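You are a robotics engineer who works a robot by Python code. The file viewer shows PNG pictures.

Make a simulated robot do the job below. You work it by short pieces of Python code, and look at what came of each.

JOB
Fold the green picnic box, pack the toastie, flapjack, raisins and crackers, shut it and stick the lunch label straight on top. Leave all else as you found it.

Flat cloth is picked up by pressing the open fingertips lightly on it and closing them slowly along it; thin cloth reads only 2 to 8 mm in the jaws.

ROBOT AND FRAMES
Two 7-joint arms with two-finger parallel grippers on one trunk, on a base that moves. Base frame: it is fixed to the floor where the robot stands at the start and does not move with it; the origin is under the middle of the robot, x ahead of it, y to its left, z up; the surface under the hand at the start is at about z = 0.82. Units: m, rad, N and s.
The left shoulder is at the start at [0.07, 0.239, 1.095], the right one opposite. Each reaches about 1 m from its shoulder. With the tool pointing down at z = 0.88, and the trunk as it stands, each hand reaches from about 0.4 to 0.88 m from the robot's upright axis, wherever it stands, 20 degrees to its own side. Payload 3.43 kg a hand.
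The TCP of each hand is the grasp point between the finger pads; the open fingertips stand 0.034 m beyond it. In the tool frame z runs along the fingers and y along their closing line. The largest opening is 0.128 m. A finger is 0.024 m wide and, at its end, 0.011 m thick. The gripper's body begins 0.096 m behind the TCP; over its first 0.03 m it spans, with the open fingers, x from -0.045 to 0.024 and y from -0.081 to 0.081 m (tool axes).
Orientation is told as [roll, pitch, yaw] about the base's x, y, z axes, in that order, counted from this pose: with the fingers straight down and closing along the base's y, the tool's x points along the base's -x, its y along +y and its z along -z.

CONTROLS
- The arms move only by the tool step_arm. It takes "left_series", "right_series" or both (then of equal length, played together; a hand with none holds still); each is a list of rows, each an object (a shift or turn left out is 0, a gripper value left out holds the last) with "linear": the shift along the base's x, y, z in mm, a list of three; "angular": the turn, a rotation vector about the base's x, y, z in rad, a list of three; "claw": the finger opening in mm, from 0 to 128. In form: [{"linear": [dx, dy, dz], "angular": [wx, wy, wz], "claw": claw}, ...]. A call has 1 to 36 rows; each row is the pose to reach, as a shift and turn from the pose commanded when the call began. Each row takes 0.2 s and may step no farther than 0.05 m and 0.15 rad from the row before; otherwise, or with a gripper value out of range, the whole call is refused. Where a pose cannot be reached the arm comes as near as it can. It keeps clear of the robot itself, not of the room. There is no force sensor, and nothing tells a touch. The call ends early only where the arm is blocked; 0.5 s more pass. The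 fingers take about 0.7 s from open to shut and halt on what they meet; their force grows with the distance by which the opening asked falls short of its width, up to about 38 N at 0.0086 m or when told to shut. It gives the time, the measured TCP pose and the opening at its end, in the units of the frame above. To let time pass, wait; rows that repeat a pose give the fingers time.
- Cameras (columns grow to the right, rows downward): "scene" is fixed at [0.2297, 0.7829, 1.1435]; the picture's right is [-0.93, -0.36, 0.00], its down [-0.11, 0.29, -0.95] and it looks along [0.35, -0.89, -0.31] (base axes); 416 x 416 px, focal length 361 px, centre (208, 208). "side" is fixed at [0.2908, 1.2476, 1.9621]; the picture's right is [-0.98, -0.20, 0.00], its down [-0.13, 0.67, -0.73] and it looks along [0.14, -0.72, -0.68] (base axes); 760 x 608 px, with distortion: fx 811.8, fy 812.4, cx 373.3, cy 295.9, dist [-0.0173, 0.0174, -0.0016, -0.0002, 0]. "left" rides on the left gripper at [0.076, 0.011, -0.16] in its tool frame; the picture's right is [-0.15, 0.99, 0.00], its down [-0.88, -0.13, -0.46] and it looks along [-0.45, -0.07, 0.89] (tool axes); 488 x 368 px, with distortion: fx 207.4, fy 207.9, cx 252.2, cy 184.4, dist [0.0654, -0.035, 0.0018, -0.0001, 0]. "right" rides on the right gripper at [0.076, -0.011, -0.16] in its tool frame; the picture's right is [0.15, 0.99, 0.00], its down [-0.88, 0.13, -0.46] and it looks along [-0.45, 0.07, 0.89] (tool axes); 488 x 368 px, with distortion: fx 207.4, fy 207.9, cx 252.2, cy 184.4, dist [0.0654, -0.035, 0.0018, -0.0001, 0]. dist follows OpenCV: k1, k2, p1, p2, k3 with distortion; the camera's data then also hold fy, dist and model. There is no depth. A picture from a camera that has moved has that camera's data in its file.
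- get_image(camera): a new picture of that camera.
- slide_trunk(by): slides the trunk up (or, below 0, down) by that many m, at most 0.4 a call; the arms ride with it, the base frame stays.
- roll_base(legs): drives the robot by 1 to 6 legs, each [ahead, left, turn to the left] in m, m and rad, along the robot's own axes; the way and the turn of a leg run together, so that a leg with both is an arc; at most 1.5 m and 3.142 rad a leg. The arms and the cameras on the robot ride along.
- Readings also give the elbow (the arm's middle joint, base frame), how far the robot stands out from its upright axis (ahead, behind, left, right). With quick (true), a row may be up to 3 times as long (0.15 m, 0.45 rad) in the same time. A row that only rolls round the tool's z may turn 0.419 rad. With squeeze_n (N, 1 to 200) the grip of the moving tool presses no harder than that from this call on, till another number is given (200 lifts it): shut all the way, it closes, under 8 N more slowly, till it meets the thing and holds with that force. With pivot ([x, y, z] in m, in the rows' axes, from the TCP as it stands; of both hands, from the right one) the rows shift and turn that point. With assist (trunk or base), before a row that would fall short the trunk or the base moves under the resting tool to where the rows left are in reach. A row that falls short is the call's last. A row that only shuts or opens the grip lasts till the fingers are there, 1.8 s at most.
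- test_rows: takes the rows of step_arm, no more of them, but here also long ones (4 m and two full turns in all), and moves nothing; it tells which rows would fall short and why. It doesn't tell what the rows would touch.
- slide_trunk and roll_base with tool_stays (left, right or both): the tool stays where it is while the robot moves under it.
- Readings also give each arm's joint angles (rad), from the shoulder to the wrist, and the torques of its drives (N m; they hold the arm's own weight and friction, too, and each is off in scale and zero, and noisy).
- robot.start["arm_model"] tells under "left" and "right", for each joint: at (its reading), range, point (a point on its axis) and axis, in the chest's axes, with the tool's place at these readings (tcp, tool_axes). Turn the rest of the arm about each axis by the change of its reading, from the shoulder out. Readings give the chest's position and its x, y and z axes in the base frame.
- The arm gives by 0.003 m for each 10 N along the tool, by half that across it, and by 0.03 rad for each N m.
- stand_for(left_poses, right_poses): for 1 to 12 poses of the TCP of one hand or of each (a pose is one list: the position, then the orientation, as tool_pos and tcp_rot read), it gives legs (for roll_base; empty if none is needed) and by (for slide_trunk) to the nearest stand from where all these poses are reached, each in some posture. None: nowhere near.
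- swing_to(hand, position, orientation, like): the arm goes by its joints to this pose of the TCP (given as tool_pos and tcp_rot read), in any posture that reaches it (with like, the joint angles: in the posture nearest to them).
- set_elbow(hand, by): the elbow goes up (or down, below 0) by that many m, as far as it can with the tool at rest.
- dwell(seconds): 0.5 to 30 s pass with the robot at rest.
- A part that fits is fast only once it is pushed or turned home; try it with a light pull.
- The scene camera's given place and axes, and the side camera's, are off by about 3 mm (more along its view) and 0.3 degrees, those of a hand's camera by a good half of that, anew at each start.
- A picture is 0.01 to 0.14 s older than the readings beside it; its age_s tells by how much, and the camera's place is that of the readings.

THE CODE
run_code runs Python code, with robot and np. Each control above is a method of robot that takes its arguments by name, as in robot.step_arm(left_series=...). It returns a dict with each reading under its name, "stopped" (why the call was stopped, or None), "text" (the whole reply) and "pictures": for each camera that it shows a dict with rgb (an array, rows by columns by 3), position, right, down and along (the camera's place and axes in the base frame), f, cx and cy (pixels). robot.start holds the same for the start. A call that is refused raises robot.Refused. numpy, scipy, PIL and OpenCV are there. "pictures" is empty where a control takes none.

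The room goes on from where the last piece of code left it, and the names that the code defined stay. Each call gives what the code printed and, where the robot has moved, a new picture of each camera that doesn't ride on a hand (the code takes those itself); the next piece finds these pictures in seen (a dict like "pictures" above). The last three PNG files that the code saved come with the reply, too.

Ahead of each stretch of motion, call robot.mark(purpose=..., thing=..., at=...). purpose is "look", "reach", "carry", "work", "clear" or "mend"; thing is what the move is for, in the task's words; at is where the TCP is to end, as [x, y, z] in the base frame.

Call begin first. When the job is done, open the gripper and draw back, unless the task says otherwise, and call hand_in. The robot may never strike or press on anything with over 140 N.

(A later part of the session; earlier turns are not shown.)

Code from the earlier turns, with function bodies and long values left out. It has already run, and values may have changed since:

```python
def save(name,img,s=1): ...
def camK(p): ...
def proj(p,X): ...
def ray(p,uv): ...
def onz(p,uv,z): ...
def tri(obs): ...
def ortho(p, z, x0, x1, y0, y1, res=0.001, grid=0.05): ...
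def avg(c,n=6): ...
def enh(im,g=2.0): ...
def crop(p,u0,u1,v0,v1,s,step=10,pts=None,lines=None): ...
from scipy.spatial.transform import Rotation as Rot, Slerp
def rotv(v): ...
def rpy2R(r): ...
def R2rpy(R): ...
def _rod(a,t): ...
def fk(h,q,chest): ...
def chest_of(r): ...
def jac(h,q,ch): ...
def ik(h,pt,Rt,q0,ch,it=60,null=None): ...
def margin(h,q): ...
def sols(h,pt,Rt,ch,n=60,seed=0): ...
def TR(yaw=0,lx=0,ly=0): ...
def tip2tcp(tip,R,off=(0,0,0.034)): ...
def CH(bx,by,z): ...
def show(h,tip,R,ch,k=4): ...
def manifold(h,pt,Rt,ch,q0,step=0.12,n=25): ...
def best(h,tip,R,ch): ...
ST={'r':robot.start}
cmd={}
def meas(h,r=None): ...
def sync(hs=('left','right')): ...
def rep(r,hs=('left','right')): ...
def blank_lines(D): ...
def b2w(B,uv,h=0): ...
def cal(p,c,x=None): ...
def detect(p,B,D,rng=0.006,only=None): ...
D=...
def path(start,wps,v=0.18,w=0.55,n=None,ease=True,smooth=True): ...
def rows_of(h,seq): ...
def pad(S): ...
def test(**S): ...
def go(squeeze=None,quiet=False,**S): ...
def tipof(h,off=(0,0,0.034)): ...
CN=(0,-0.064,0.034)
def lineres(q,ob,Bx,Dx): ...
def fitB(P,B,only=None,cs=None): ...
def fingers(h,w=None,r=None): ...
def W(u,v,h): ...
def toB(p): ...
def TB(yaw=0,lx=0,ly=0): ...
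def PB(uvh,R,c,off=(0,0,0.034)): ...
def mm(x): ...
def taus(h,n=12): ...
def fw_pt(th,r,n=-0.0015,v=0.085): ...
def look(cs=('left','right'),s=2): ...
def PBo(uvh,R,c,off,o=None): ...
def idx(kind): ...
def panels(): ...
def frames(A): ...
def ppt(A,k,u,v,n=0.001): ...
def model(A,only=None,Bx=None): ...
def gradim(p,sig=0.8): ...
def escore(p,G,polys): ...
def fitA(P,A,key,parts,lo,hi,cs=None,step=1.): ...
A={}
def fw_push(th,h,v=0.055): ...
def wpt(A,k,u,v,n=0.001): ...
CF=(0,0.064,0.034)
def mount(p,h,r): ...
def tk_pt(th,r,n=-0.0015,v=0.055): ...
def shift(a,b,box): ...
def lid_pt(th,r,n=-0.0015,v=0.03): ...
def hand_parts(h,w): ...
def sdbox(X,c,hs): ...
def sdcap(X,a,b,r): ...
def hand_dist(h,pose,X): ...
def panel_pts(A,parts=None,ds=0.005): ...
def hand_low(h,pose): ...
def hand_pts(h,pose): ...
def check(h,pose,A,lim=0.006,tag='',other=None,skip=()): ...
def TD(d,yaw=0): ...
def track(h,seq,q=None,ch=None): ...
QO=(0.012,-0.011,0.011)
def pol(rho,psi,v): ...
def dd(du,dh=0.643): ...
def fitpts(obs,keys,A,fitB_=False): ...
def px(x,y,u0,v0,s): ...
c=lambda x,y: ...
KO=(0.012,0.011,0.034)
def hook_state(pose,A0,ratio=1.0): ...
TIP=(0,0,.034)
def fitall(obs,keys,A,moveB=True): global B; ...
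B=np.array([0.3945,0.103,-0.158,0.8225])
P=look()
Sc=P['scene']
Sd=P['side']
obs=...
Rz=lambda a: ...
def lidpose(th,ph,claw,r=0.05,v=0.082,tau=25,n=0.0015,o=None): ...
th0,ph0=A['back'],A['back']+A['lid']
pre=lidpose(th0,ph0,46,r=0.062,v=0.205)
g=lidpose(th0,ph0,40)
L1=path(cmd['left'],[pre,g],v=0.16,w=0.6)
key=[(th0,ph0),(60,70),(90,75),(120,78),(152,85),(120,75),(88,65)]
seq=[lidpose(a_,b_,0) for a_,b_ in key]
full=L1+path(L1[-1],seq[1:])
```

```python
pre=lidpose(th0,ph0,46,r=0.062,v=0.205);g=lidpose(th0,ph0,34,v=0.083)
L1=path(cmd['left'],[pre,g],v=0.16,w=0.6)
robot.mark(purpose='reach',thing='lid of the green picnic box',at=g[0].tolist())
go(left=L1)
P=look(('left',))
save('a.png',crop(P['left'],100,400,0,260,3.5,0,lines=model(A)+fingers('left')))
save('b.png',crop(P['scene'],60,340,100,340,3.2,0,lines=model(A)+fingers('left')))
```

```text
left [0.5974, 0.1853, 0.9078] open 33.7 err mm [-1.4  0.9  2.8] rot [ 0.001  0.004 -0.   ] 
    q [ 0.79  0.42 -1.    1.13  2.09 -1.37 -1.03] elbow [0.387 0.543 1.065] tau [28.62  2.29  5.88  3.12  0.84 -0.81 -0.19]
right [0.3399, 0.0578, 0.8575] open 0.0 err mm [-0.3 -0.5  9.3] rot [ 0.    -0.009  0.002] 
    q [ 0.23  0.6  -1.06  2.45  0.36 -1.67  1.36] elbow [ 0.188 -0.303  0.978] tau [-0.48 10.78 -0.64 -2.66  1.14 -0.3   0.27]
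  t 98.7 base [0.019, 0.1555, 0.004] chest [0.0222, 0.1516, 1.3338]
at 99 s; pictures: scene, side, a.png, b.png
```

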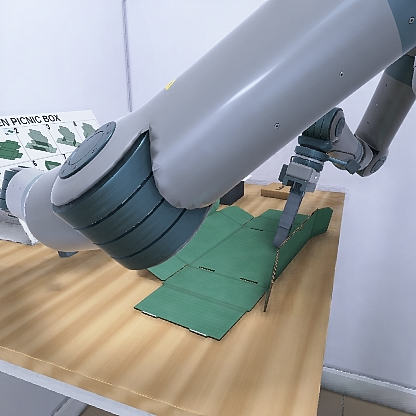

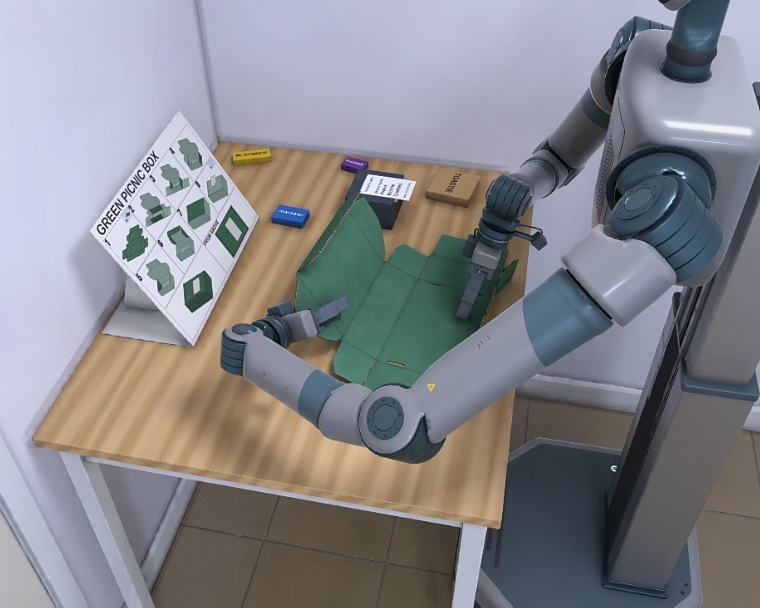

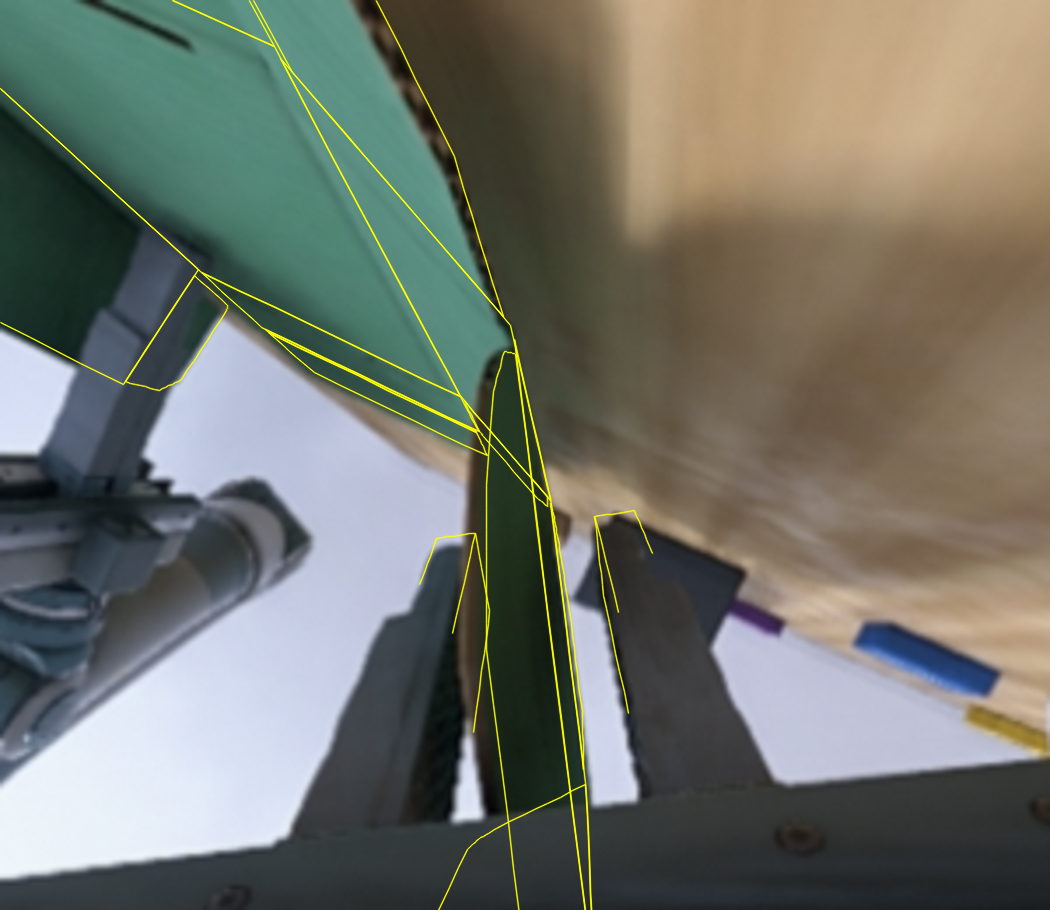

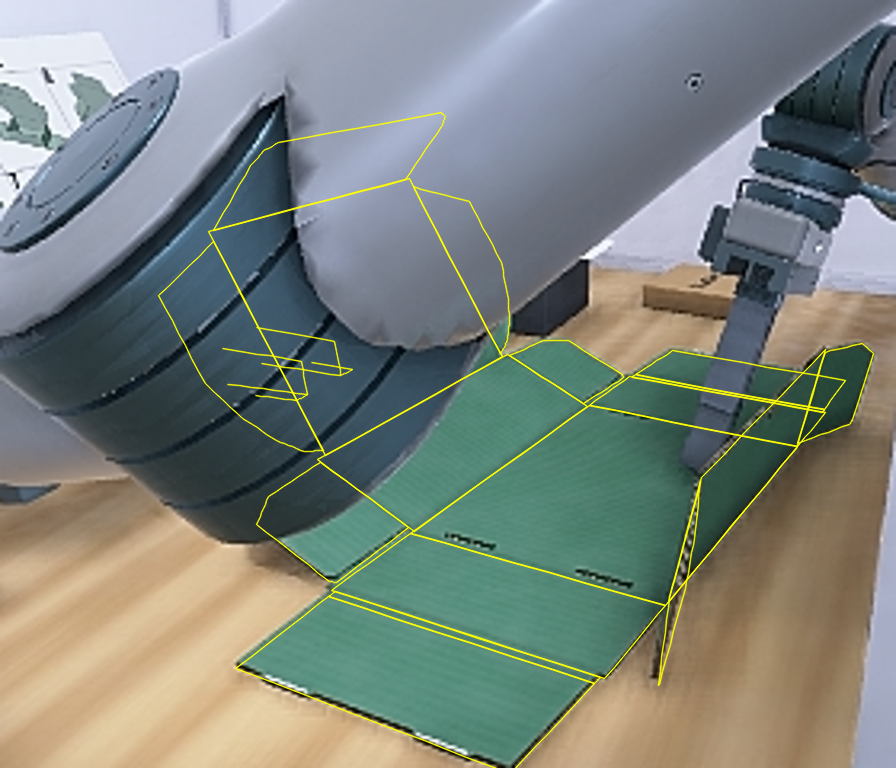

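```python
LP=lambda th,ph,claw=0,**k:lidpose(th,ph,claw,r=0.051,v=0.083,**k)
def arc(keys,step=6):
    out=[]
    for (a0,b0),(a1,b1) in zip(keys[:-1],keys[1:]):
        n=max(1,int(np.ceil(max(abs(a1-a0),abs(b1-b0))/step)))
        out+=[LP(a0+(a1-a0)*i/n,b0+(b1-b0)*i/n) for i in range(1,n+1)]
    return out
g0=[cmd['left'][0].copy(),cmd['left'][1],0]
robot.mark(purpose='work',thing='back wall of the green picnic box',at=LP(115,77)[0].tolist())
go(left=[g0],squeeze=200)
L2=path(cmd['left'],arc([(th0,ph0),(60,70),(90,75),(115,77)]),v=0.07,w=0.4)
go(left=L2)
A.update(back=115,lid=77-115,flL=0)
P=look(('left','right'))
save('b.png',crop(P['side'],260,560,150,450,3,0,lines=model(A)+fingers('left')))
```

```text
left [0.5966, 0.1831, 0.9091] open 2.4 err mm [-2.2 -1.3  4.1] rot [-0.     0.001  0.003] 
    q [ 0.79  0.42 -1.    1.13  2.09 -1.38 -1.04] elbow [0.392 0.542 1.064] tau [26.09  1.76  5.76  3.36  0.69 -0.97 -0.1 ]
right [0.3399, 0.0579, 0.8575] open 0.0 err mm [-0.3 -0.4  9.3] rot [ 0.    -0.009  0.002] 
    q [ 0.23  0.6  -1.06  2.45  0.36 -1.67  1.36] elbow [ 0.188 -0.303  0.978] tau [-1.35 10.22 -0.11 -2.83  0.97 -0.33  0.27]
  t 99.2 base [0.019, 0.1554, 0.004] chest [0.0224, 0.1516, 1.3338]
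left [0.4754, 0.2054, 0.9602] open 2.4 err mm [0.1 1.4 5.7] rot [-0.004 -0.01   0.01 ] 
    q [ 0.59  0.74 -0.97  1.86  1.93 -1.01 -1.  ] elbow [0.293 0.659 1.066] tau [14.41  7.21  3.11  4.67  0.9  -1.49  0.17]
right [0.3398, 0.0586, 0.8591] open 0.0 err mm [-0.4  0.3 10.9] rot [ 0.001 -0.007  0.004] 
    q [ 0.23  0.6  -1.06  2.45  0.37 -1.67  1.36] elbow [ 0.19  -0.304  0.979] tau [ 0.14 10.56 -0.04 -3.22  0.55 -0.52  0.21]
  t 102.2 base [0.019, 0.1555, 0.004] chest [0.0213, 0.1523, 1.3327]
at 102 s; pictures: scene, side, a.png, b.png
```

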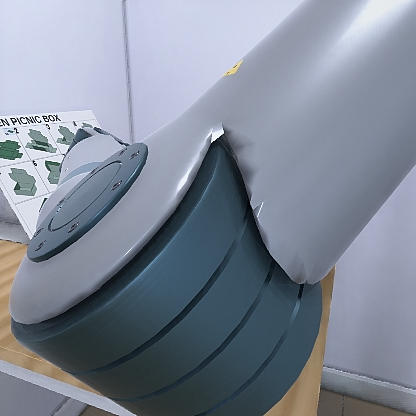

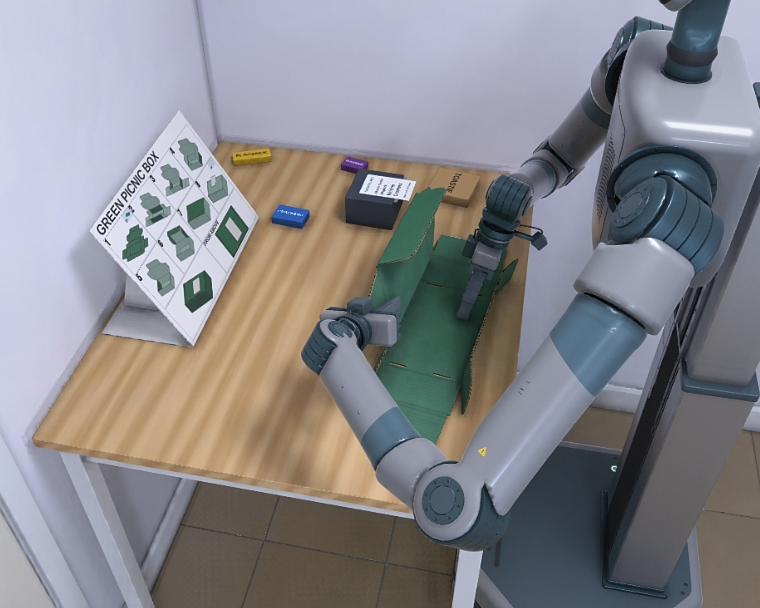

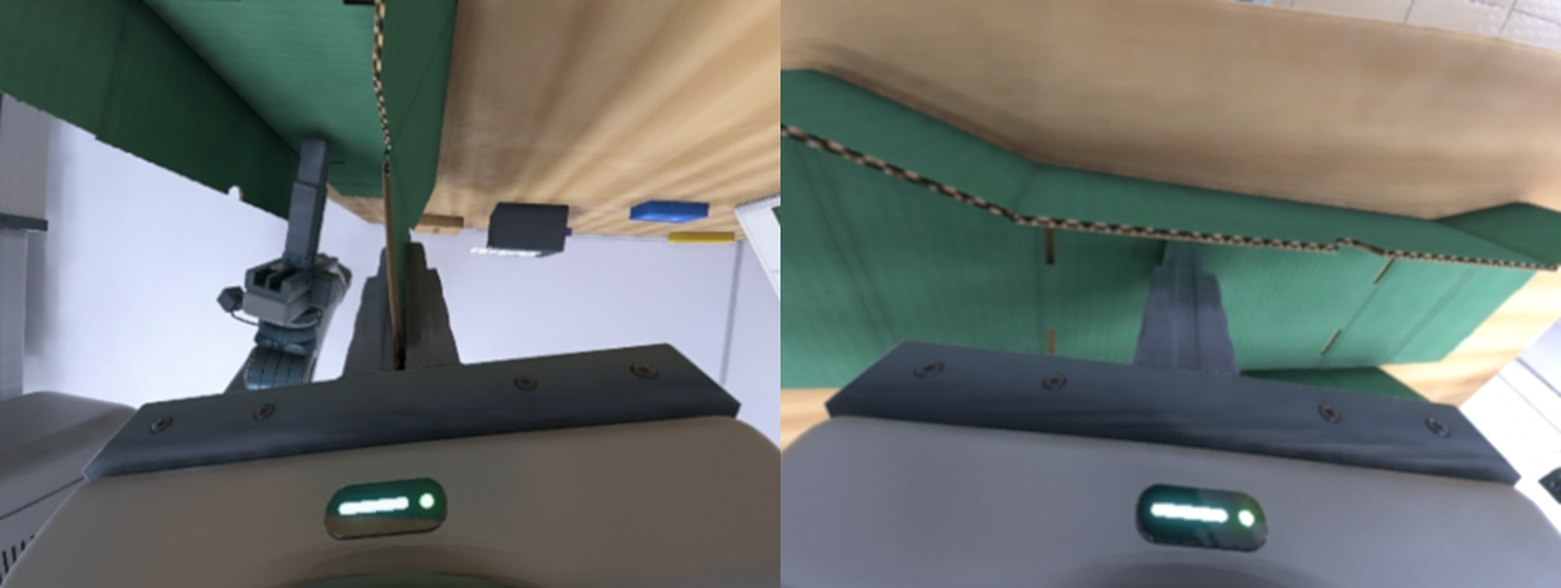

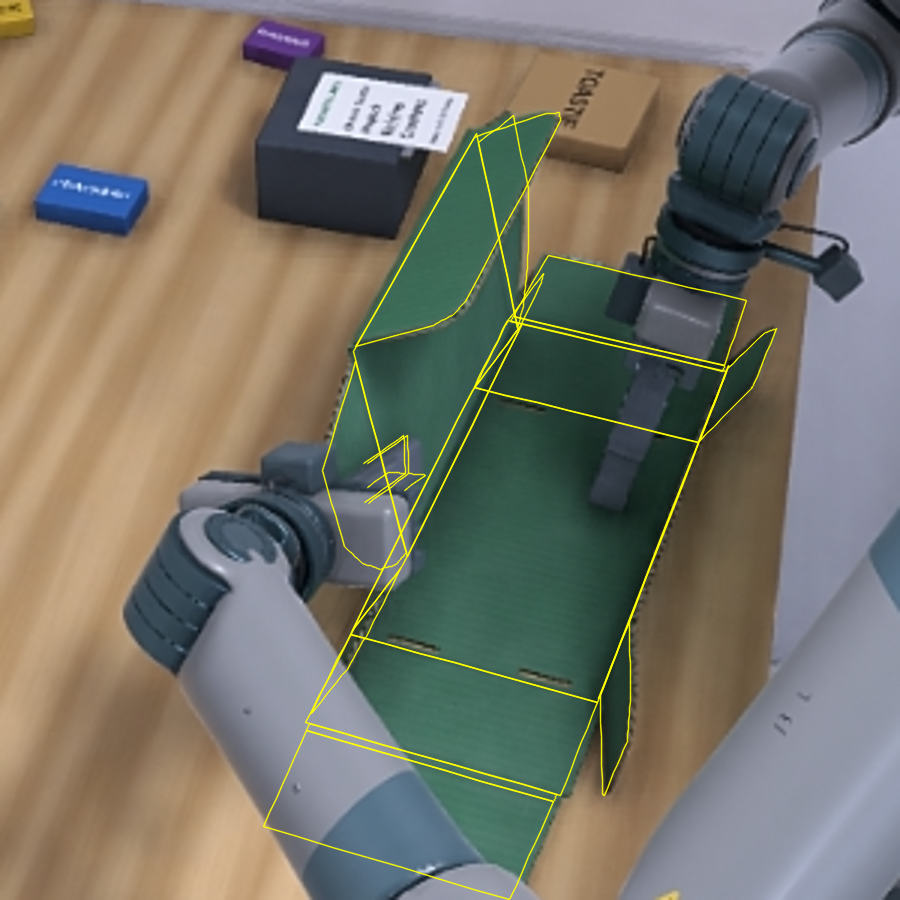

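```python
robot.mark(purpose='work',thing='back wall of the green picnic box',at=LP(152,81)[0].tolist())
go(left=path(cmd['left'],arc([(115,77),(140,80)]),v=0.06,w=0.4))
e=(meas('left')[0]-cmd['left'][0])*1000
if np.linalg.norm(e)<11:
    go(left=path(cmd['left'],arc([(140,80),(153,82)]),v=0.05,w=0.4));A.update(back=151,lid=82-151)
else: A.update(back=139,lid=80-139)
P=look(('left','right'))
save('a.png',crop(P['left'],100,400,0,260,3.5,0,lines=model(A)+fingers('left')))
save('b.png',crop(P['side'],260,560,150,450,3,0,lines=model(A)+fingers('left')))
```

```text
left [0.4447, 0.2103, 0.9406] open 2.4 err mm [-0.8  1.5  6.1] rot [-0.003 -0.007  0.01 ] 
    q [ 0.52  0.77 -0.97  1.92  1.88 -0.95 -1.05] elbow [0.265 0.67  1.06 ] tau [11.9   9.09  2.33  2.31 -0.68 -0.9  -0.25]
right [0.3398, 0.0587, 0.8591] open 0.0 err mm [-0.4  0.4 10.9] rot [ 0.    -0.009  0.002] 
    q [ 0.24  0.6  -1.06  2.45  0.37 -1.67  1.36] elbow [ 0.189 -0.303  0.977] tau [ 0.71 10.99 -0.09 -2.76  0.91 -0.38  0.34]
  t 103.7 base [0.019, 0.1555, 0.004] chest [0.0212, 0.1538, 1.3339]
left [0.4339, 0.2113, 0.9298] open 2.4 err mm [0.3 0.6 9.7] rot [-0.004 -0.01   0.009] 
    q [ 0.48  0.78 -0.96  1.94  1.86 -0.92 -1.1 ] elbow [0.256 0.676 1.054] tau [ 7.67 10.28 -0.47 -0.49 -1.7  -1.66 -0.01]
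right [0.3397, 0.0586, 0.8591] open 0.0 err mm [-0.5  0.3 10.9] rot [ 0.001 -0.009  0.002] 
    q [ 0.24  0.6  -1.06  2.44  0.37 -1.67  1.36] elbow [ 0.189 -0.305  0.977] tau [ 0.97 10.07 -0.02 -3.2   0.91 -0.63  0.29]
  t 104.9 base [0.019, 0.1554, 0.004] chest [0.0208, 0.1534, 1.3338]
at 106 s; pictures: scene, side, a.png, b.png
```

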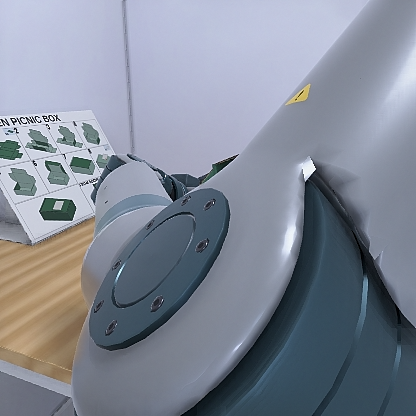

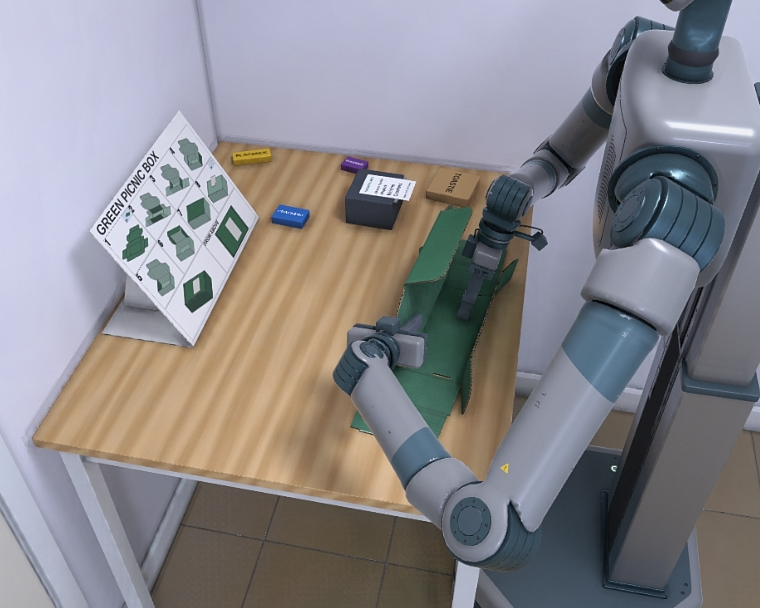

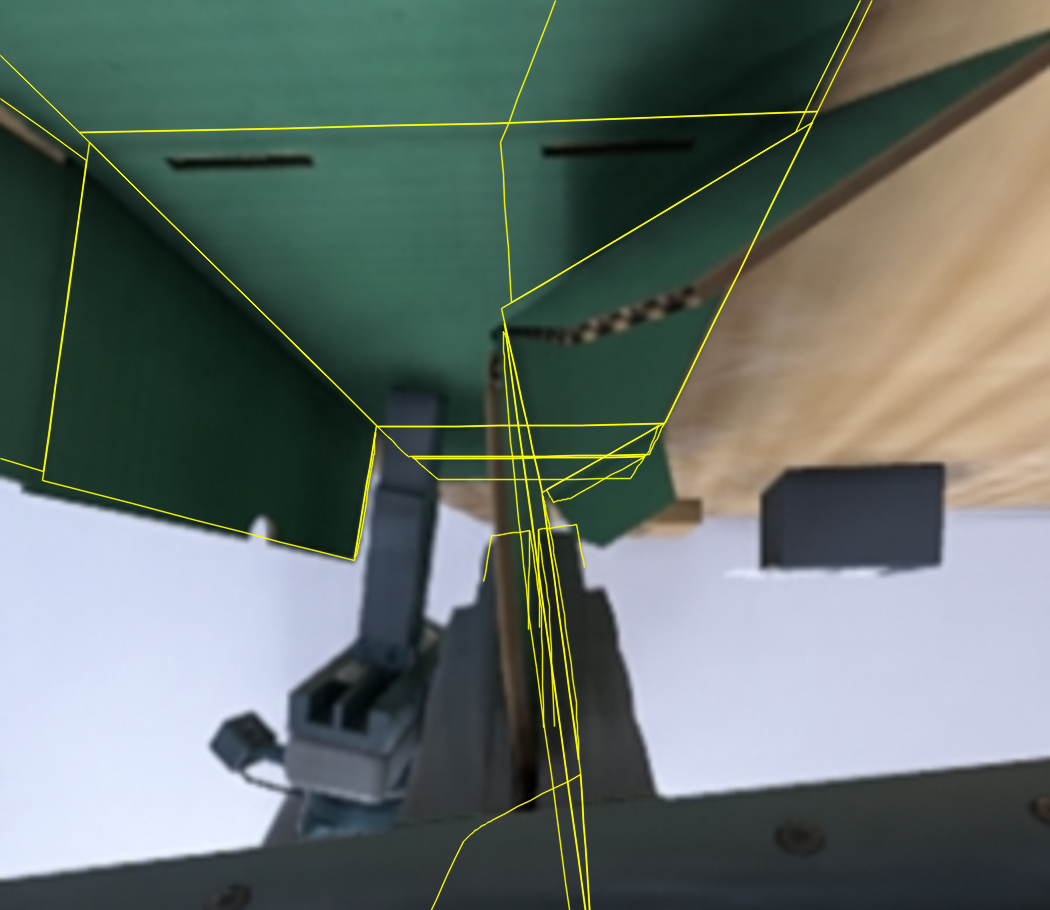

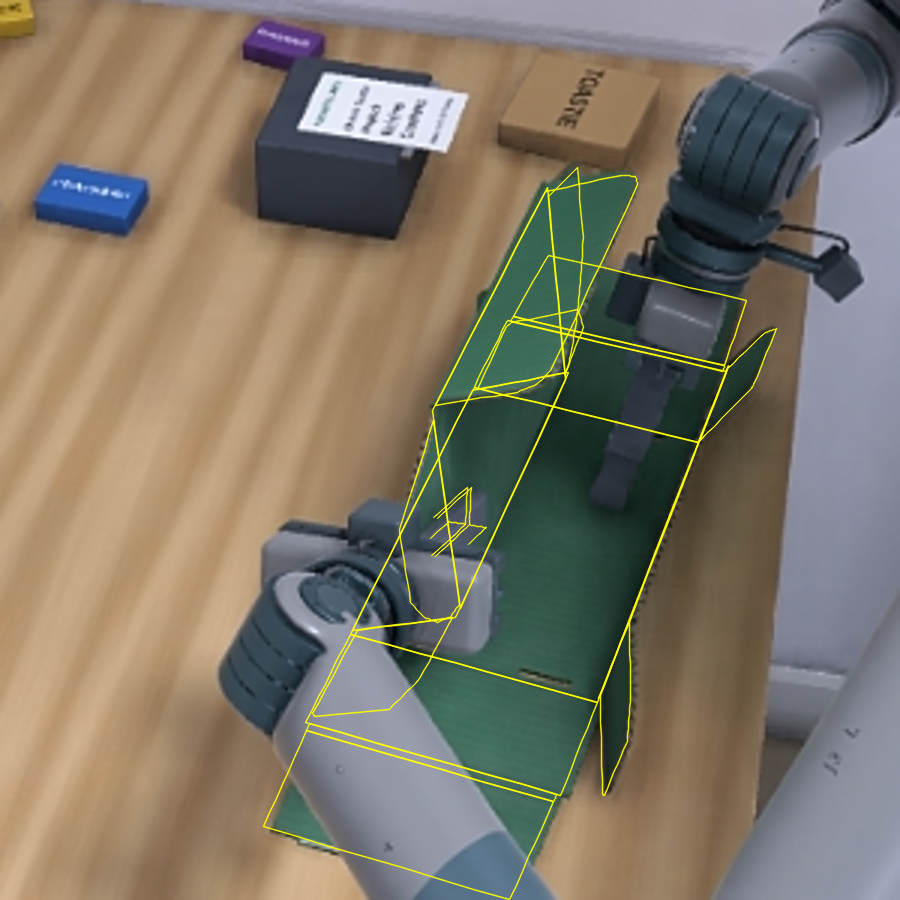

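```python
robot.mark(purpose='work',thing='back wall of the green picnic box',at=LP(87,63)[0].tolist())
go(left=path(cmd['left'],arc([(153,82),(120,74),(87,63)]),v=0.08,w=0.45))
A.update(back=87,lid=63-87)
P=look(('left','right'))
fitA(P,A,'ebL',['ebL'],-60,10,('side','left'));fitA(P,A,'ebR',['ebR'],-60,10,('side','left'))
save('a.png',crop(P['left'],0,488,0,260,2.5,0,lines=model(A)+fingers('left')))
save('b.png',crop(P['side'],260,560,150,450,3,0,lines=model(A)+fingers('left')))
```

```text
left [0.5251, 0.1976, 0.9585] open 2.4 err mm [-1.7  1.8  2.1] rot [-0.003 -0.004  0.006] 
    q [ 0.71  0.62 -0.99  1.6   2.06 -1.19 -0.9 ] elbow [0.34  0.618 1.066] tau [25.33  2.23  7.34  4.37  1.62 -0.5  -0.1 ]
right [0.3401, 0.0585, 0.8591] open 0.0 err mm [-0.1  0.2 10.9] rot [-0.001 -0.004 -0.002] 
    q [ 0.23  0.6  -1.06  2.45  0.37 -1.68  1.37] elbow [ 0.191 -0.303  0.98 ] tau [-0.87 10.93  0.32 -2.58  0.68 -0.23  0.27]
  t 107.6 base [0.019, 0.1555, 0.005] chest [0.0214, 0.1528, 1.3336]
ebL -7.0 {'side': -7.0, 'left': -11.0}
ebR -11.0 {'side': -12.0, 'left': -11.0}
at 108 s; pictures: scene, side, a.png, b.png
```

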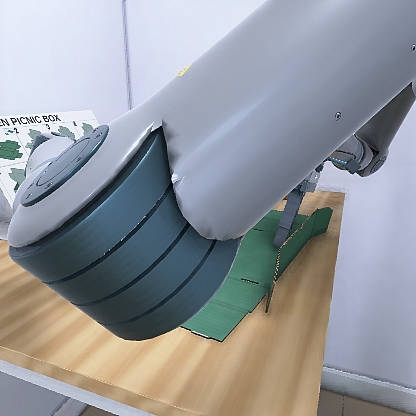

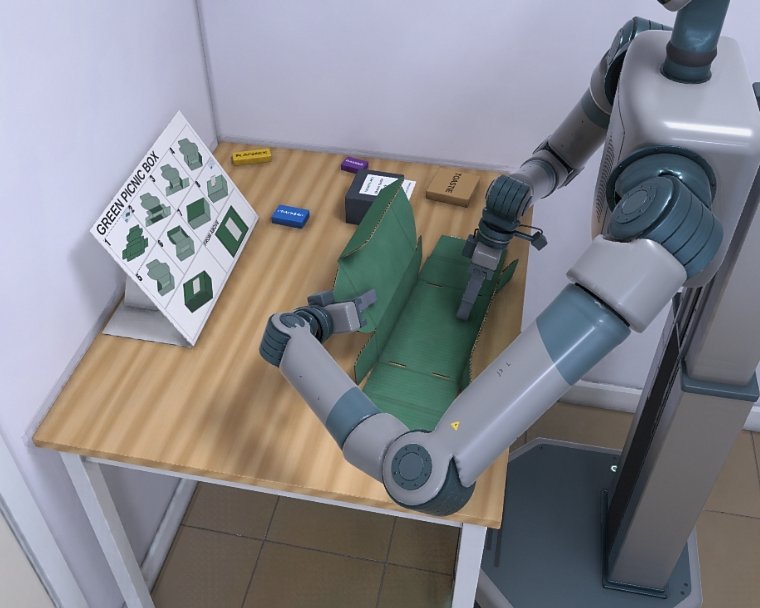

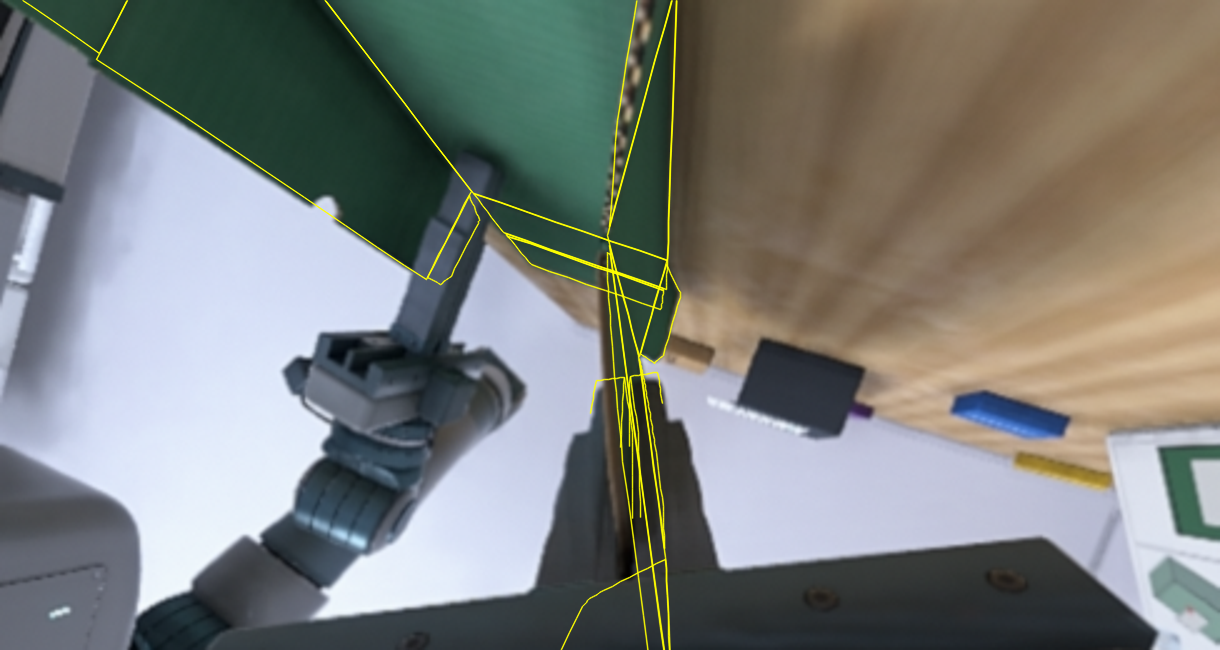

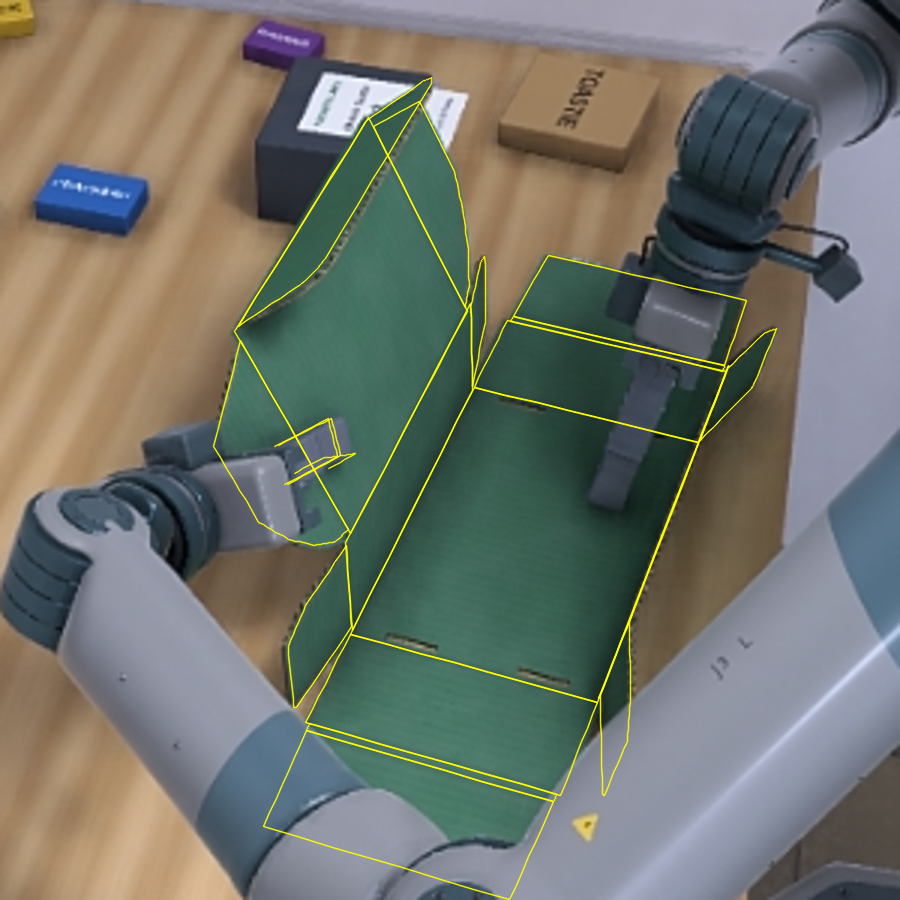

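```python
B_old=B.copy();Lhold_old=[x for x in cmd['left']]
def rigid(pose,Ba,Bb,dz=0):
    R=Rz(Bb[2]-Ba[2]);p=R@(pose[0]-[Ba[0],Ba[1],0])+[Bb[0],Bb[1],dz];return [p,R@pose[1],pose[2]]
def ear_tip(k,al,A_,rho=0.055,h=0.04,t=0.016,du=0):
    """centre of the shut fingertip that pushes ear k at angle al"""
    s=1 if k[2]=='L' else -1; f=-1 if k[1]=='f' else 1
    return ppt({**A_,k:al},k,f*(D['a']+h),s*(D['eh']+rho),0.0-t)+[du,0,0]
def armpts(h,q,ch=None):
    p,R,pts,ax=fk(h,q,ch or chest_of(ST['r']));return np.vstack([np.linspace(pts[1],pts[3],12),np.linspace(pts[3],pts[5],12),np.linspace(pts[5],p-R[:,2]*0.1,6)])
def stand_d(X): return sdbox(X,(0.571,-0.25,0.857),(0.073,0.06,0.037)).min()
B=np.array([0.50,0.28,0.0,B_old[3]])
RE=TB(0,-5,-42)
key=[PB(ear_tip('efR',a_,A),RE,0) for a_ in (-28,30,90,150)]+[PB(ear_tip('ebR',a_,A),RE,0) for a_ in (-20,30,90,150)]+[PB((0.01,-0.31,0.016),TB(0,-5,-52),0),PB((0.01,-0.27,0.016),TB(0,-5,-52),0),PB((0.01,-0.14,0.07),TB(0,-5,-60),0),PB((0.01,-0.12,0.03),TB(0,0,0),0)]
seq=path(cmd['right'],[[cmd['right'][0]+[0,0,0.1],None,None]]+key)
for (q,e,el) in track('right',seq)[::4]: X=armpts('right',q);print(q.round(2),round(e,4),el.round(3),margin('right',q).min().round(2),'stand %.3f wall %.3f'%(stand_d(X),X[:,1].min()+0.485))
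Lnew=rigid(Lhold_old,B_old,B)
for (q,e,el) in track('left',path(cmd['left'],[Lnew]))[::2]: print(q.round(2),round(e,4),el.round(3),margin('left',q).min().round(2))
for a_ in (-20,0,30,90,150): check('right',PB(ear_tip('ebR',a_,A),RE,0),{**A,'ebR':max(a_,-11),'efR':80},lim=0.02,tag='eb %d'%a_,other=Lnew)
for a_ in (-28,0,30,90,150): check('right',PB(ear_tip('efR',a_,A),RE,0),{**A,'efR':max(a_,-16)},lim=0.02,tag='ef %d'%a_,other=Lnew)
print(fk('right',np.array(ST['r']['right_joint angles']),chest_of(ST['r']))[2].round(3))
B=B_old.copy()
```

```text
[ 0.26  0.59 -1.05  2.47  0.41 -1.72  1.38] 0.0 [ 0.197 -0.301  0.979] 0.04 stand 0.295 wall 0.184
[ 0.61  0.72 -1.26  2.51  0.69 -1.48  1.6 ] 0.0183 [ 0.291 -0.347  1.06 ] 0.0 stand 0.268 wall 0.138
[ 0.53  0.84 -1.27  2.26  0.89 -0.86  1.25] 0.0 [ 0.251 -0.385  1.073] 0.25 stand 0.236 wall 0.100
[ 0.7   0.65 -1.27  2.08  1.01 -0.93  1.24] 0.0 [ 0.324 -0.322  1.064] 0.44 stand 0.209 wall 0.163
[ 0.81  0.63 -1.26  1.82  1.28 -0.87  0.98] 0.0 [ 0.356 -0.314  1.089] 0.7 stand 0.189 wall 0.171
[ 0.82  0.71 -1.24  1.76  1.42 -0.86  0.81] 0.0 [ 0.345 -0.342  1.106] 0.75 stand 0.184 wall 0.143
[ 0.81  0.56 -1.29  1.82  1.2  -0.87  1.06] 0.0001 [ 0.367 -0.288  1.08 ] 0.69 stand 0.191 wall 0.197
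[ 0.68  0.88 -1.22  1.82  1.64 -0.73  0.53] 0.0001 [ 0.281 -0.399  1.112] 0.7 stand 0.116 wall 0.086
[ 0.61  0.93 -1.17  1.77  1.83 -0.72  0.3 ] 0.0 [ 0.257 -0.412  1.112] 0.75 stand 0.080 wall 0.073
[ 0.68  0.77 -1.22  1.86  1.7  -0.63  0.56] 0.0 [ 0.301 -0.362  1.085] 0.66 stand 0.154 wall 0.123
[ 0.91  0.63 -1.4   1.95  1.19 -0.92  1.21] 0.0 [ 0.377 -0.316  1.117] 0.56 stand 0.221 wall 0.169
[ 1.06  0.42 -1.51  1.89  1.1  -1.32  1.45] 0.0 [ 0.44  -0.233  1.14 ] 0.62 stand 0.248 wall 0.252
[ 0.71  0.62 -0.98  1.54  2.08 -1.23 -0.94] 0.0 [0.34  0.619 1.072] 0.78
[ 0.72  0.69 -0.93  1.44  2.14 -1.3  -1.02] 0.0 [0.332 0.643 1.086] 0.7
[ 0.74  0.73 -0.89  1.3   2.19 -1.39 -1.11] 0.0 [0.33  0.658 1.1  ] 0.61
[ 0.77  0.74 -0.87  1.16  2.22 -1.48 -1.18] 0.0 [0.334 0.662 1.11 ] 0.53
eb -20 tip+/ebR 5.9; fing+/ebR 5.4; tip-/ebR 5.0; fing-/ebR 4.3
eb 0 tip+/ebR 1.5; fing+/ebR 4.3; tip-/ebR 1.9; fing-/ebR 3.8
eb 30 tip+/ebR 2.6; fing+/ebR 13.8; tip-/ebR 6.9; fing-/ebR 16.2
eb 90 tip+/ebR 8.6; tip-/ebR 16.8
eb 150 tip+/ebR 3.9; fing+/ebR 16.6; tip-/ebR 7.0
ef -28 tip+/efR 7.8; fing+/efR 7.1; tip-/efR 6.6; fing-/efR 5.4
ef 0 tip+/efR 2.2; fing+/efR 5.2; tip-/efR 3.0; fing-/efR 4.9
ef 30 tip+/efR 2.9; fing+/efR 14.5; tip-/efR 7.2; fing-/efR 17.5
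ef 90 tip+/efR 8.9; tip-/efR 16.7
ef 150 tip+/efR 3.9; fing+/efR 15.8; tip-/efR 6.8
[[ 0.085 -0.011  1.334]
 [ 0.085 -0.087  1.334]
 [ 0.11  -0.159  1.231]
 [ 0.187 -0.304  0.977]
 [ 0.23  -0.201  0.994]
 [ 0.282  0.003  1.083]
 [ 0.295  0.016  1.031]]
at 108 s; pictures: none, as the robot has not moved
```

```python
B_new=np.array([0.49,0.31,0.0,B_old[3]])
B=B_old.copy()
r0=cmd['right']
up1=[r0[0]+[0.006,0,0.03],r0[1],0]
up2=PB((-0.005,-0.07,0.10),TB(0,-3,-38),0)
Ra=path(r0,[up1,up2],v=0.15,w=0.5)
for x in Ra: check('right',x,A,lim=0.012,tag='a',skip=('base',))
B=B_new.copy()
RE=TB(0,-5,-42)
hov=PB(ear_tip('efR',-34,A)+[0,-0.03,0.045],RE,0)
l0=cmd['left'];l1=[l0[0]+[0,0,0.004],l0[1],0];l2=rigid(l0,B_old,B_new,0.004);l3=rigid(l0,B_old,B_new,-0.001)
Lb=path(l0,[l1,l2,l3],v=0.14,w=0.4)
Rb=path(Ra[-1],[PB((-0.13,-0.24,0.11),RE,0),hov],n=len(Lb))
for i,(x,y) in enumerate(zip(Lb,Rb)):
    Rr=x[1]@l0[1].T;ya=np.arctan2(Rr[1,0],Rr[0,0]);c_=x[0]-Rr@(l0[0]-[B_old[0],B_old[1],0]);B=np.array([c_[0],c_[1],B_old[2]+ya,B_old[3]])
    check('right',y,A,lim=0.02,tag='b %s'%B[:3].round(3),other=x)
B=B_new.copy()
key=[PB(ear_tip('efR',a_,A),RE,0) for a_ in (-28,30,90,150)]+[PB(ear_tip('ebR',a_,A),RE,0) for a_ in (-20,30,90,150)]+[PB((0.01,-0.31,0.016),TB(0,-5,-46),0),PB((0.01,-0.27,0.016),TB(0,-5,-46),0),PB((0.01,-0.14,0.07),TB(0,-5,-52),0),PB((0.01,-0.12,0.03),TB(0,0,0),0)]
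seq=Ra+Rb+path(Rb[-1],key)
for (q,e,el) in track('right',seq)[::3]: X=armpts('right',q);print(q.round(2),round(e,4),el.round(3),margin('right',q).min().round(2),'stand %.3f wall %.3f'%(stand_d(X),X[:,1].min()+0.485))
test(right=Ra+Rb,left=[l0]*len(Ra)+Lb)
B=B_old.copy()
```

```text
a tip+/table 7.8; tip-/table 5.0
a clear
a clear
a clear
a clear
a clear
a clear
b [ 0.395  0.103 -0.152] clear
b [ 0.402  0.115 -0.133] clear
b [ 0.413  0.138 -0.115] clear
b [ 0.427  0.171 -0.097] clear
b [ 0.442  0.207 -0.079] clear
b [ 0.457  0.243 -0.06 ] clear
b [ 0.471  0.275 -0.042] clear
b [ 0.482  0.299 -0.024] clear
b [ 0.489  0.31  -0.006] clear
b [ 0.49  0.31 -0.  ] tip+/efR 18.2; tip-/efR 15.2
[ 0.25  0.59 -1.05  2.44  0.4  -1.68  1.36] 0.0001 [ 0.193 -0.303  0.979] 0.07 stand 0.293 wall 0.182
[ 0.27  0.7  -0.86  2.51  0.7  -1.53  1.37] 0.0003 [ 0.199 -0.346  1.01 ] 0.0 stand 0.275 wall 0.139
[ 0.21  0.9  -0.69  2.46  1.02 -1.2   1.24] 0.0 [ 0.168 -0.41   1.063] 0.05 stand 0.239 wall 0.075
[ 0.22  0.88 -0.71  2.47  1.06 -1.19  1.17] 0.0001 [ 0.174 -0.404  1.058] 0.04 stand 0.255 wall 0.081
[ 0.25  0.82 -0.75  2.46  1.05 -1.2   1.13] 0.0002 [ 0.184 -0.385  1.041] 0.05 stand 0.270 wall 0.100
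[ 0.24  0.72 -0.81  2.41  0.94 -1.22  1.14] 0.0 [ 0.186 -0.352  1.011] 0.1 stand 0.276 wall 0.133
[ 0.2   0.63 -0.88  2.29  0.85 -1.17  1.08] 0.0 [ 0.177 -0.32   0.985] 0.23 stand 0.257 wall 0.165
[ 0.38  0.57 -0.85  2.11  1.01 -1.2   1.02] 0.0 [ 0.245 -0.297  0.995] 0.4 stand 0.210 wall 0.188
[ 0.41  0.41 -0.92  2.06  0.89 -1.24  1.09] 0.0001 [ 0.266 -0.236  0.974] 0.46 stand 0.213 wall 0.249
[ 0.56  0.44 -0.85  1.76  1.14 -1.19  0.84] 0.0 [ 0.315 -0.25   1.009] 0.75 stand 0.167 wall 0.235
[ 0.56  0.5  -0.82  1.74  1.22 -1.19  0.76] 0.0 [ 0.311 -0.274  1.02 ] 0.78 stand 0.162 wall 0.211
[ 0.52  0.42 -0.88  1.87  1.04 -1.2   0.95] 0.0 [ 0.302 -0.24   0.996] 0.64 stand 0.181 wall 0.245
[ 0.49  0.47 -0.86  1.86  1.09 -1.17  0.89] 0.0 [ 0.291 -0.258  0.998] 0.65 stand 0.175 wall 0.227
[ 0.37  0.74 -0.75  1.88  1.36 -1.07  0.62] 0.0 [ 0.228 -0.36   1.034] 0.63 stand 0.130 wall 0.125
[ 0.34  0.77 -0.73  1.87  1.41 -1.04  0.56] 0.0 [ 0.216 -0.369  1.038] 0.64 stand 0.113 wall 0.116
[ 0.41  0.6  -0.79  1.94  1.26 -1.07  0.78] 0.0 [ 0.253 -0.31   1.007] 0.57 stand 0.172 wall 0.175
[ 0.51  0.49 -0.87  1.98  1.09 -1.21  0.99] 0.0 [ 0.293 -0.269  1.005] 0.54 stand 0.192 wall 0.216
[ 0.66  0.37 -1.01  1.96  0.93 -1.51  1.21] 0.0 [ 0.35  -0.215  1.021] 0.5 stand 0.192 wall 0.270
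[ 0.77  0.23 -1.14  1.84  0.87 -1.75  1.32] 0.0 [ 0.391 -0.155  1.04 ] 0.25 stand 0.184 wall 0.330
TEST 17 rows: right hand would fall short: row 4, 5 (row 4: joint 4 at its end (1 is at the shoulder); short by 0.02 m and 0.087 rad; another posture of the arm reaches the last pose; with assist the robot looks for a place from which the rows are in reach)
at 108 s; pictures: scene, side
```

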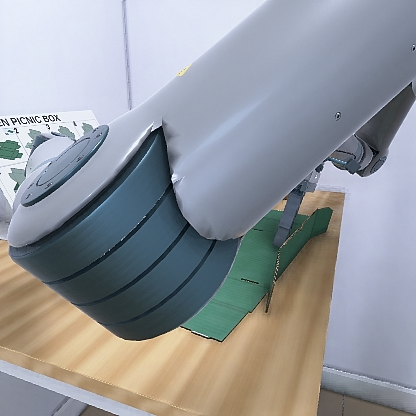

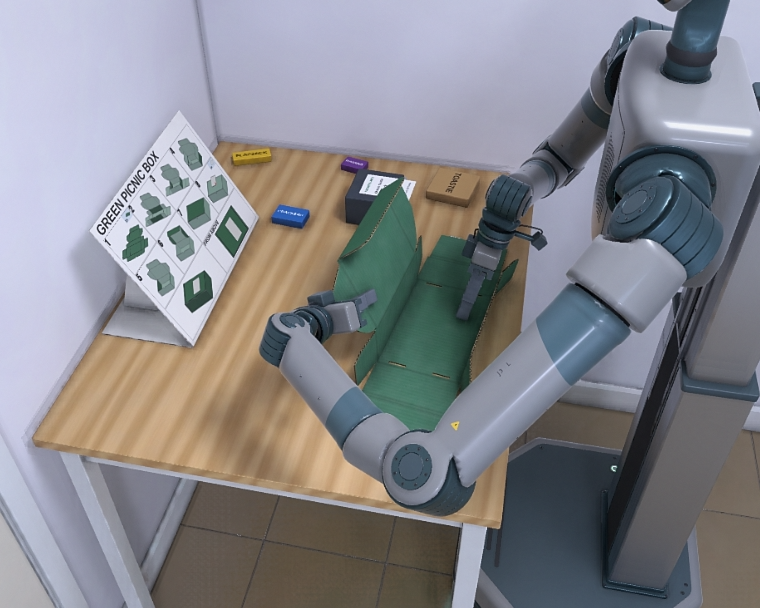

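```python
def Bof(x,x0,B0):
    Rr=x[1]@x0[1].T;ya=np.arctan2(Rr[1,0],Rr[0,0]);c_=x[0]-Rr@(x0[0]-[B0[0],B0[1],0]);return np.array([c_[0],c_[1],B0[2]+ya,B0[3]])
B=B_new.copy();RE=TB(0,-4,-42)
hov=PB(ear_tip('efR',-33,A,rho=0.066),RE,0)
Bm1=np.array([0.398,0.20,-0.08,0]);Bm2=np.array([0.425,0.305,-0.02,0])
Lb=path(l0,[l1,rigid(l0,B_old,Bm1,0.004),rigid(l0,B_old,Bm2,0.004),l2,l3],v=0.16,w=0.4)
Rm=rotv(0.3*Rot.from_matrix(RE@r0[1].T).as_rotvec())@r0[1]
up1=[tip2tcp((0.356,0.062,0.848),Rm),Rm,0];up2=[tip2tcp((0.372,0.062,0.862),RE),RE,0]
Ra=path(r0,[up1,up2],v=0.1,w=0.45)
Lf=[l0]*2+Lb;Rf=Ra+[Ra[-1]]*(len(Lf)-2-len(Ra));Rf+=path(Ra[-1],[hov],v=0.12)
S,n=pad({'left':Lf,'right':Rf})
for x,y in zip(S['left'],S['right']):
    B=Bof(x,l0,B_old);check('right',y,A,lim=0.02,tag='b %s %s'%(B[:3].round(3),toB(y[0]+y[1]@TIP).round(3)),other=x)
for (q,e,el) in track('right',Rf)[::2]: X=armpts('right',q);print(q.round(2),round(e,4),el.round(3),margin('right',q).min().round(2))
test(**S)
B=B_old.copy()
```

```text
b [ 0.394  0.103 -0.158] [-0.038 -0.045  0.007] tip+/base 4.6; tip-/base 1.3; tip+/table 5.1; tip-/table 1.9
b [ 0.394  0.103 -0.158] [-0.033 -0.046  0.026] tip-/base 18.7; tip-/table 19.6
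b [ 0.395  0.104 -0.15 ] [-0.029 -0.047  0.031] clear
b [ 0.396  0.124 -0.129] [-0.025 -0.066  0.035] clear
b [ 0.396  0.157 -0.107] [-0.019 -0.099  0.038] clear
b [ 0.397  0.192 -0.086] [-0.016 -0.132  0.041] clear
b [ 0.4    0.222 -0.069] [-0.017 -0.161  0.042] clear
b [ 0.405  0.256 -0.054] [-0.023 -0.196  0.042] clear
b [ 0.413  0.287 -0.038] [-0.032 -0.226  0.042] clear
b [ 0.423  0.304 -0.023] [-0.046 -0.243  0.042] clear
b [ 0.449  0.308 -0.012] [-0.074 -0.247  0.042] clear
b [ 0.486  0.31  -0.003] [-0.116 -0.239  0.041] clear
b [ 0.49  0.31 -0.  ] [-0.125 -0.218  0.038] tip+/efR 13.4
b [ 0.49  0.31 -0.  ] [-0.13  -0.198  0.035] tip+/efR 7.0; tip-/efR 9.0
b [ 0.49  0.31 -0.  ] [-0.135 -0.179  0.033] tip+/efR 11.9; fing+/efR 13.1; tip-/efR 12.0; fing-/efR 13.2
b [ 0.49  0.31 -0.  ] [-0.138 -0.169  0.031] tip+/efR 15.3; fing+/efR 14.8; tip-/efR 14.7; fing-/efR 14.2
[ 0.24  0.63 -1.03  2.43  0.44 -1.61  1.35] 0.0 [ 0.187 -0.316  0.985] 0.08
[ 0.24  0.74 -0.93  2.44  0.66 -1.4   1.27] 0.0 [ 0.185 -0.357  1.015] 0.08
[ 0.23  0.83 -0.87  2.36  0.88 -1.16  1.13] 0.0 [ 0.177 -0.388  1.041] 0.15
[ 0.23  0.88 -0.86  2.28  1.08 -1.01  0.97] 0.0 [ 0.173 -0.402  1.055] 0.23
[ 0.23  0.88 -0.86  2.28  1.08 -1.01  0.97] 0.0 [ 0.173 -0.402  1.055] 0.23
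[ 0.23  0.88 -0.86  2.28  1.08 -1.01  0.97] 0.0 [ 0.173 -0.402  1.055] 0.23
[ 0.23  0.8  -0.88  2.3   0.99 -1.05  1.03] 0.0 [ 0.178 -0.378  1.032] 0.22
[ 0.23  0.7  -0.92  2.3   0.88 -1.11  1.1 ] 0.0 [ 0.182 -0.344  1.004] 0.21
TEST 16 rows: every row is in reach
at 108 s; pictures: scene, side
```

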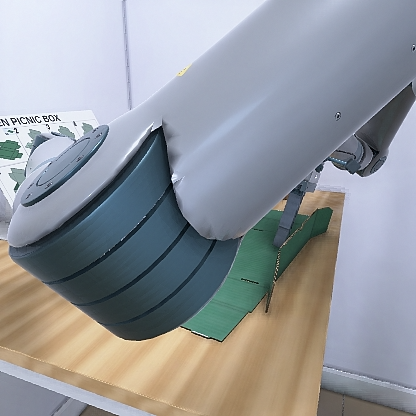

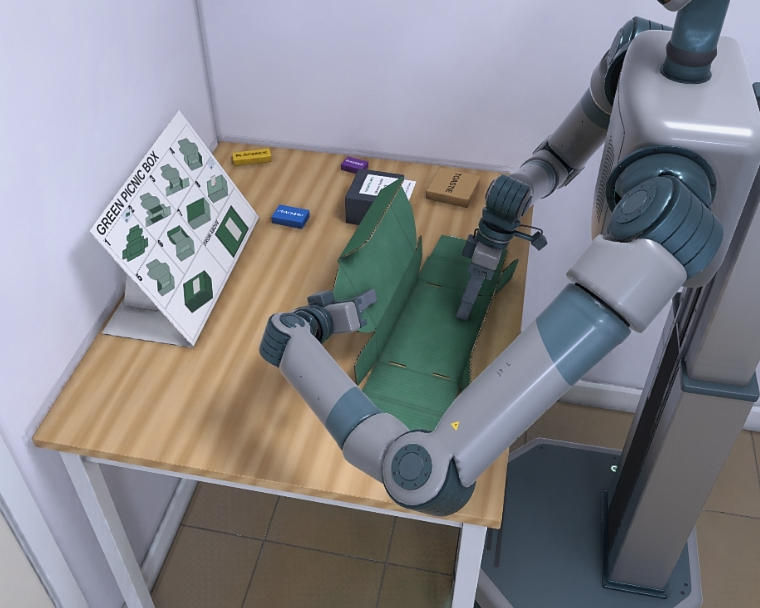

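```python
B=B_new.copy()
R30=TB(0,-4,-30)
Rm=rotv(0.3*Rot.from_matrix(R30@r0[1].T).as_rotvec())@r0[1]
up1=[tip2tcp((0.356,0.063,0.848),Rm),Rm,0];up2=[tip2tcp((0.368,0.066,0.860),R30),R30,0];end=PB((-0.136,-0.228,0.038),TB(0,-4,-36),0)
Lf=[l0]*2+Lb
Rf=path(r0,[up1,up2],v=0.1,w=0.45,n=8);Rf+=path(Rf[-1],[end],n=len(Lf)-len(Rf))
for x,y in list(zip(Lf,Rf))[1:]:
    B=Bof(x,l0,B_old);check('right',y,A,lim=0.015,tag='b %s %s'%(B[:3].round(3),toB(y[0]+y[1]@TIP).round(3)),other=x)
print([el.round(3)[1] for q,e,el in track('right',Rf)])
ok=test(left=Lf,right=Rf)
B=B_new.copy()
if ok:
    robot.mark(purpose='carry',thing='green picnic box, clear of the label stand',at=l3[0].tolist())
    go(left=Lf,right=Rf)
    P=look()
    save('a.png',np.hstack([crop(P[c],0,488,0,300,1.9,0,lines=model(A)) for c in ('left','right')]))
    save('b.png',crop(P['side'],230,530,230,530,3,20,lines=model(A)))
```

```text
b [ 0.394  0.103 -0.158] [-0.036 -0.045  0.017] tip+/base 13.9; tip-/base 10.6; tip+/table 14.9; tip-/table 11.6
b [ 0.395  0.104 -0.15 ] [-0.033 -0.046  0.026] clear
b [ 0.396  0.124 -0.129] [-0.03  -0.065  0.031] clear
b [ 0.396  0.157 -0.107] [-0.025 -0.097  0.035] clear
b [ 0.397  0.192 -0.086] [-0.023 -0.13   0.038] clear
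b [ 0.4    0.222 -0.069] [-0.023 -0.158  0.039] clear
b [ 0.405  0.256 -0.054] [-0.027 -0.192  0.04 ] clear
b [ 0.413  0.287 -0.038] [-0.038 -0.22   0.04 ] clear
b [ 0.423  0.304 -0.023] [-0.055 -0.233  0.039] clear
b [ 0.449  0.308 -0.012] [-0.087 -0.233  0.039] clear
b [ 0.486  0.31  -0.003] [-0.13  -0.231  0.038] clear
b [ 0.49  0.31 -0.  ] [-0.136 -0.228  0.038] clear
[np.float64(-0.309), np.float64(-0.317), np.float64(-0.324), np.float64(-0.333), np.float64(-0.343), np.float64(-0.352), np.float64(-0.36), np.float64(-0.363), np.float64(-0.364), np.float64(-0.366), np.float64(-0.367), np.float64(-0.368), np.float64(-0.369)]
TEST 13 rows: every row is in reach
left [0.604, 0.4224, 0.9572] open 2.4 err mm [-2.  -0.1  1.8] rot [0.001 0.005 0.   ] 
    q [ 0.73  0.8  -0.84  1.2   2.23 -1.5  -1.19] elbow [0.316 0.684 1.113] tau [24.57 13.04  6.79  2.35  0.87 -0.81 -0.22]
right [0.3525, 0.0638, 0.8849] open 0.0 err mm [ 0.4  1.8 -0.6] rot [-0.004  0.003 -0.002] 
    q [ 0.21  0.77 -0.86  2.38  0.87 -1.22  1.12] elbow [ 0.176 -0.366  1.021] tau [ 9.56 14.51  6.2   8.18  0.14  0.58  0.19]
  t 111.6 base [0.019, 0.1555, 0.004] chest [0.0235, 0.1529, 1.3342]
at 112 s; pictures: scene, side, a.png, b.png
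```

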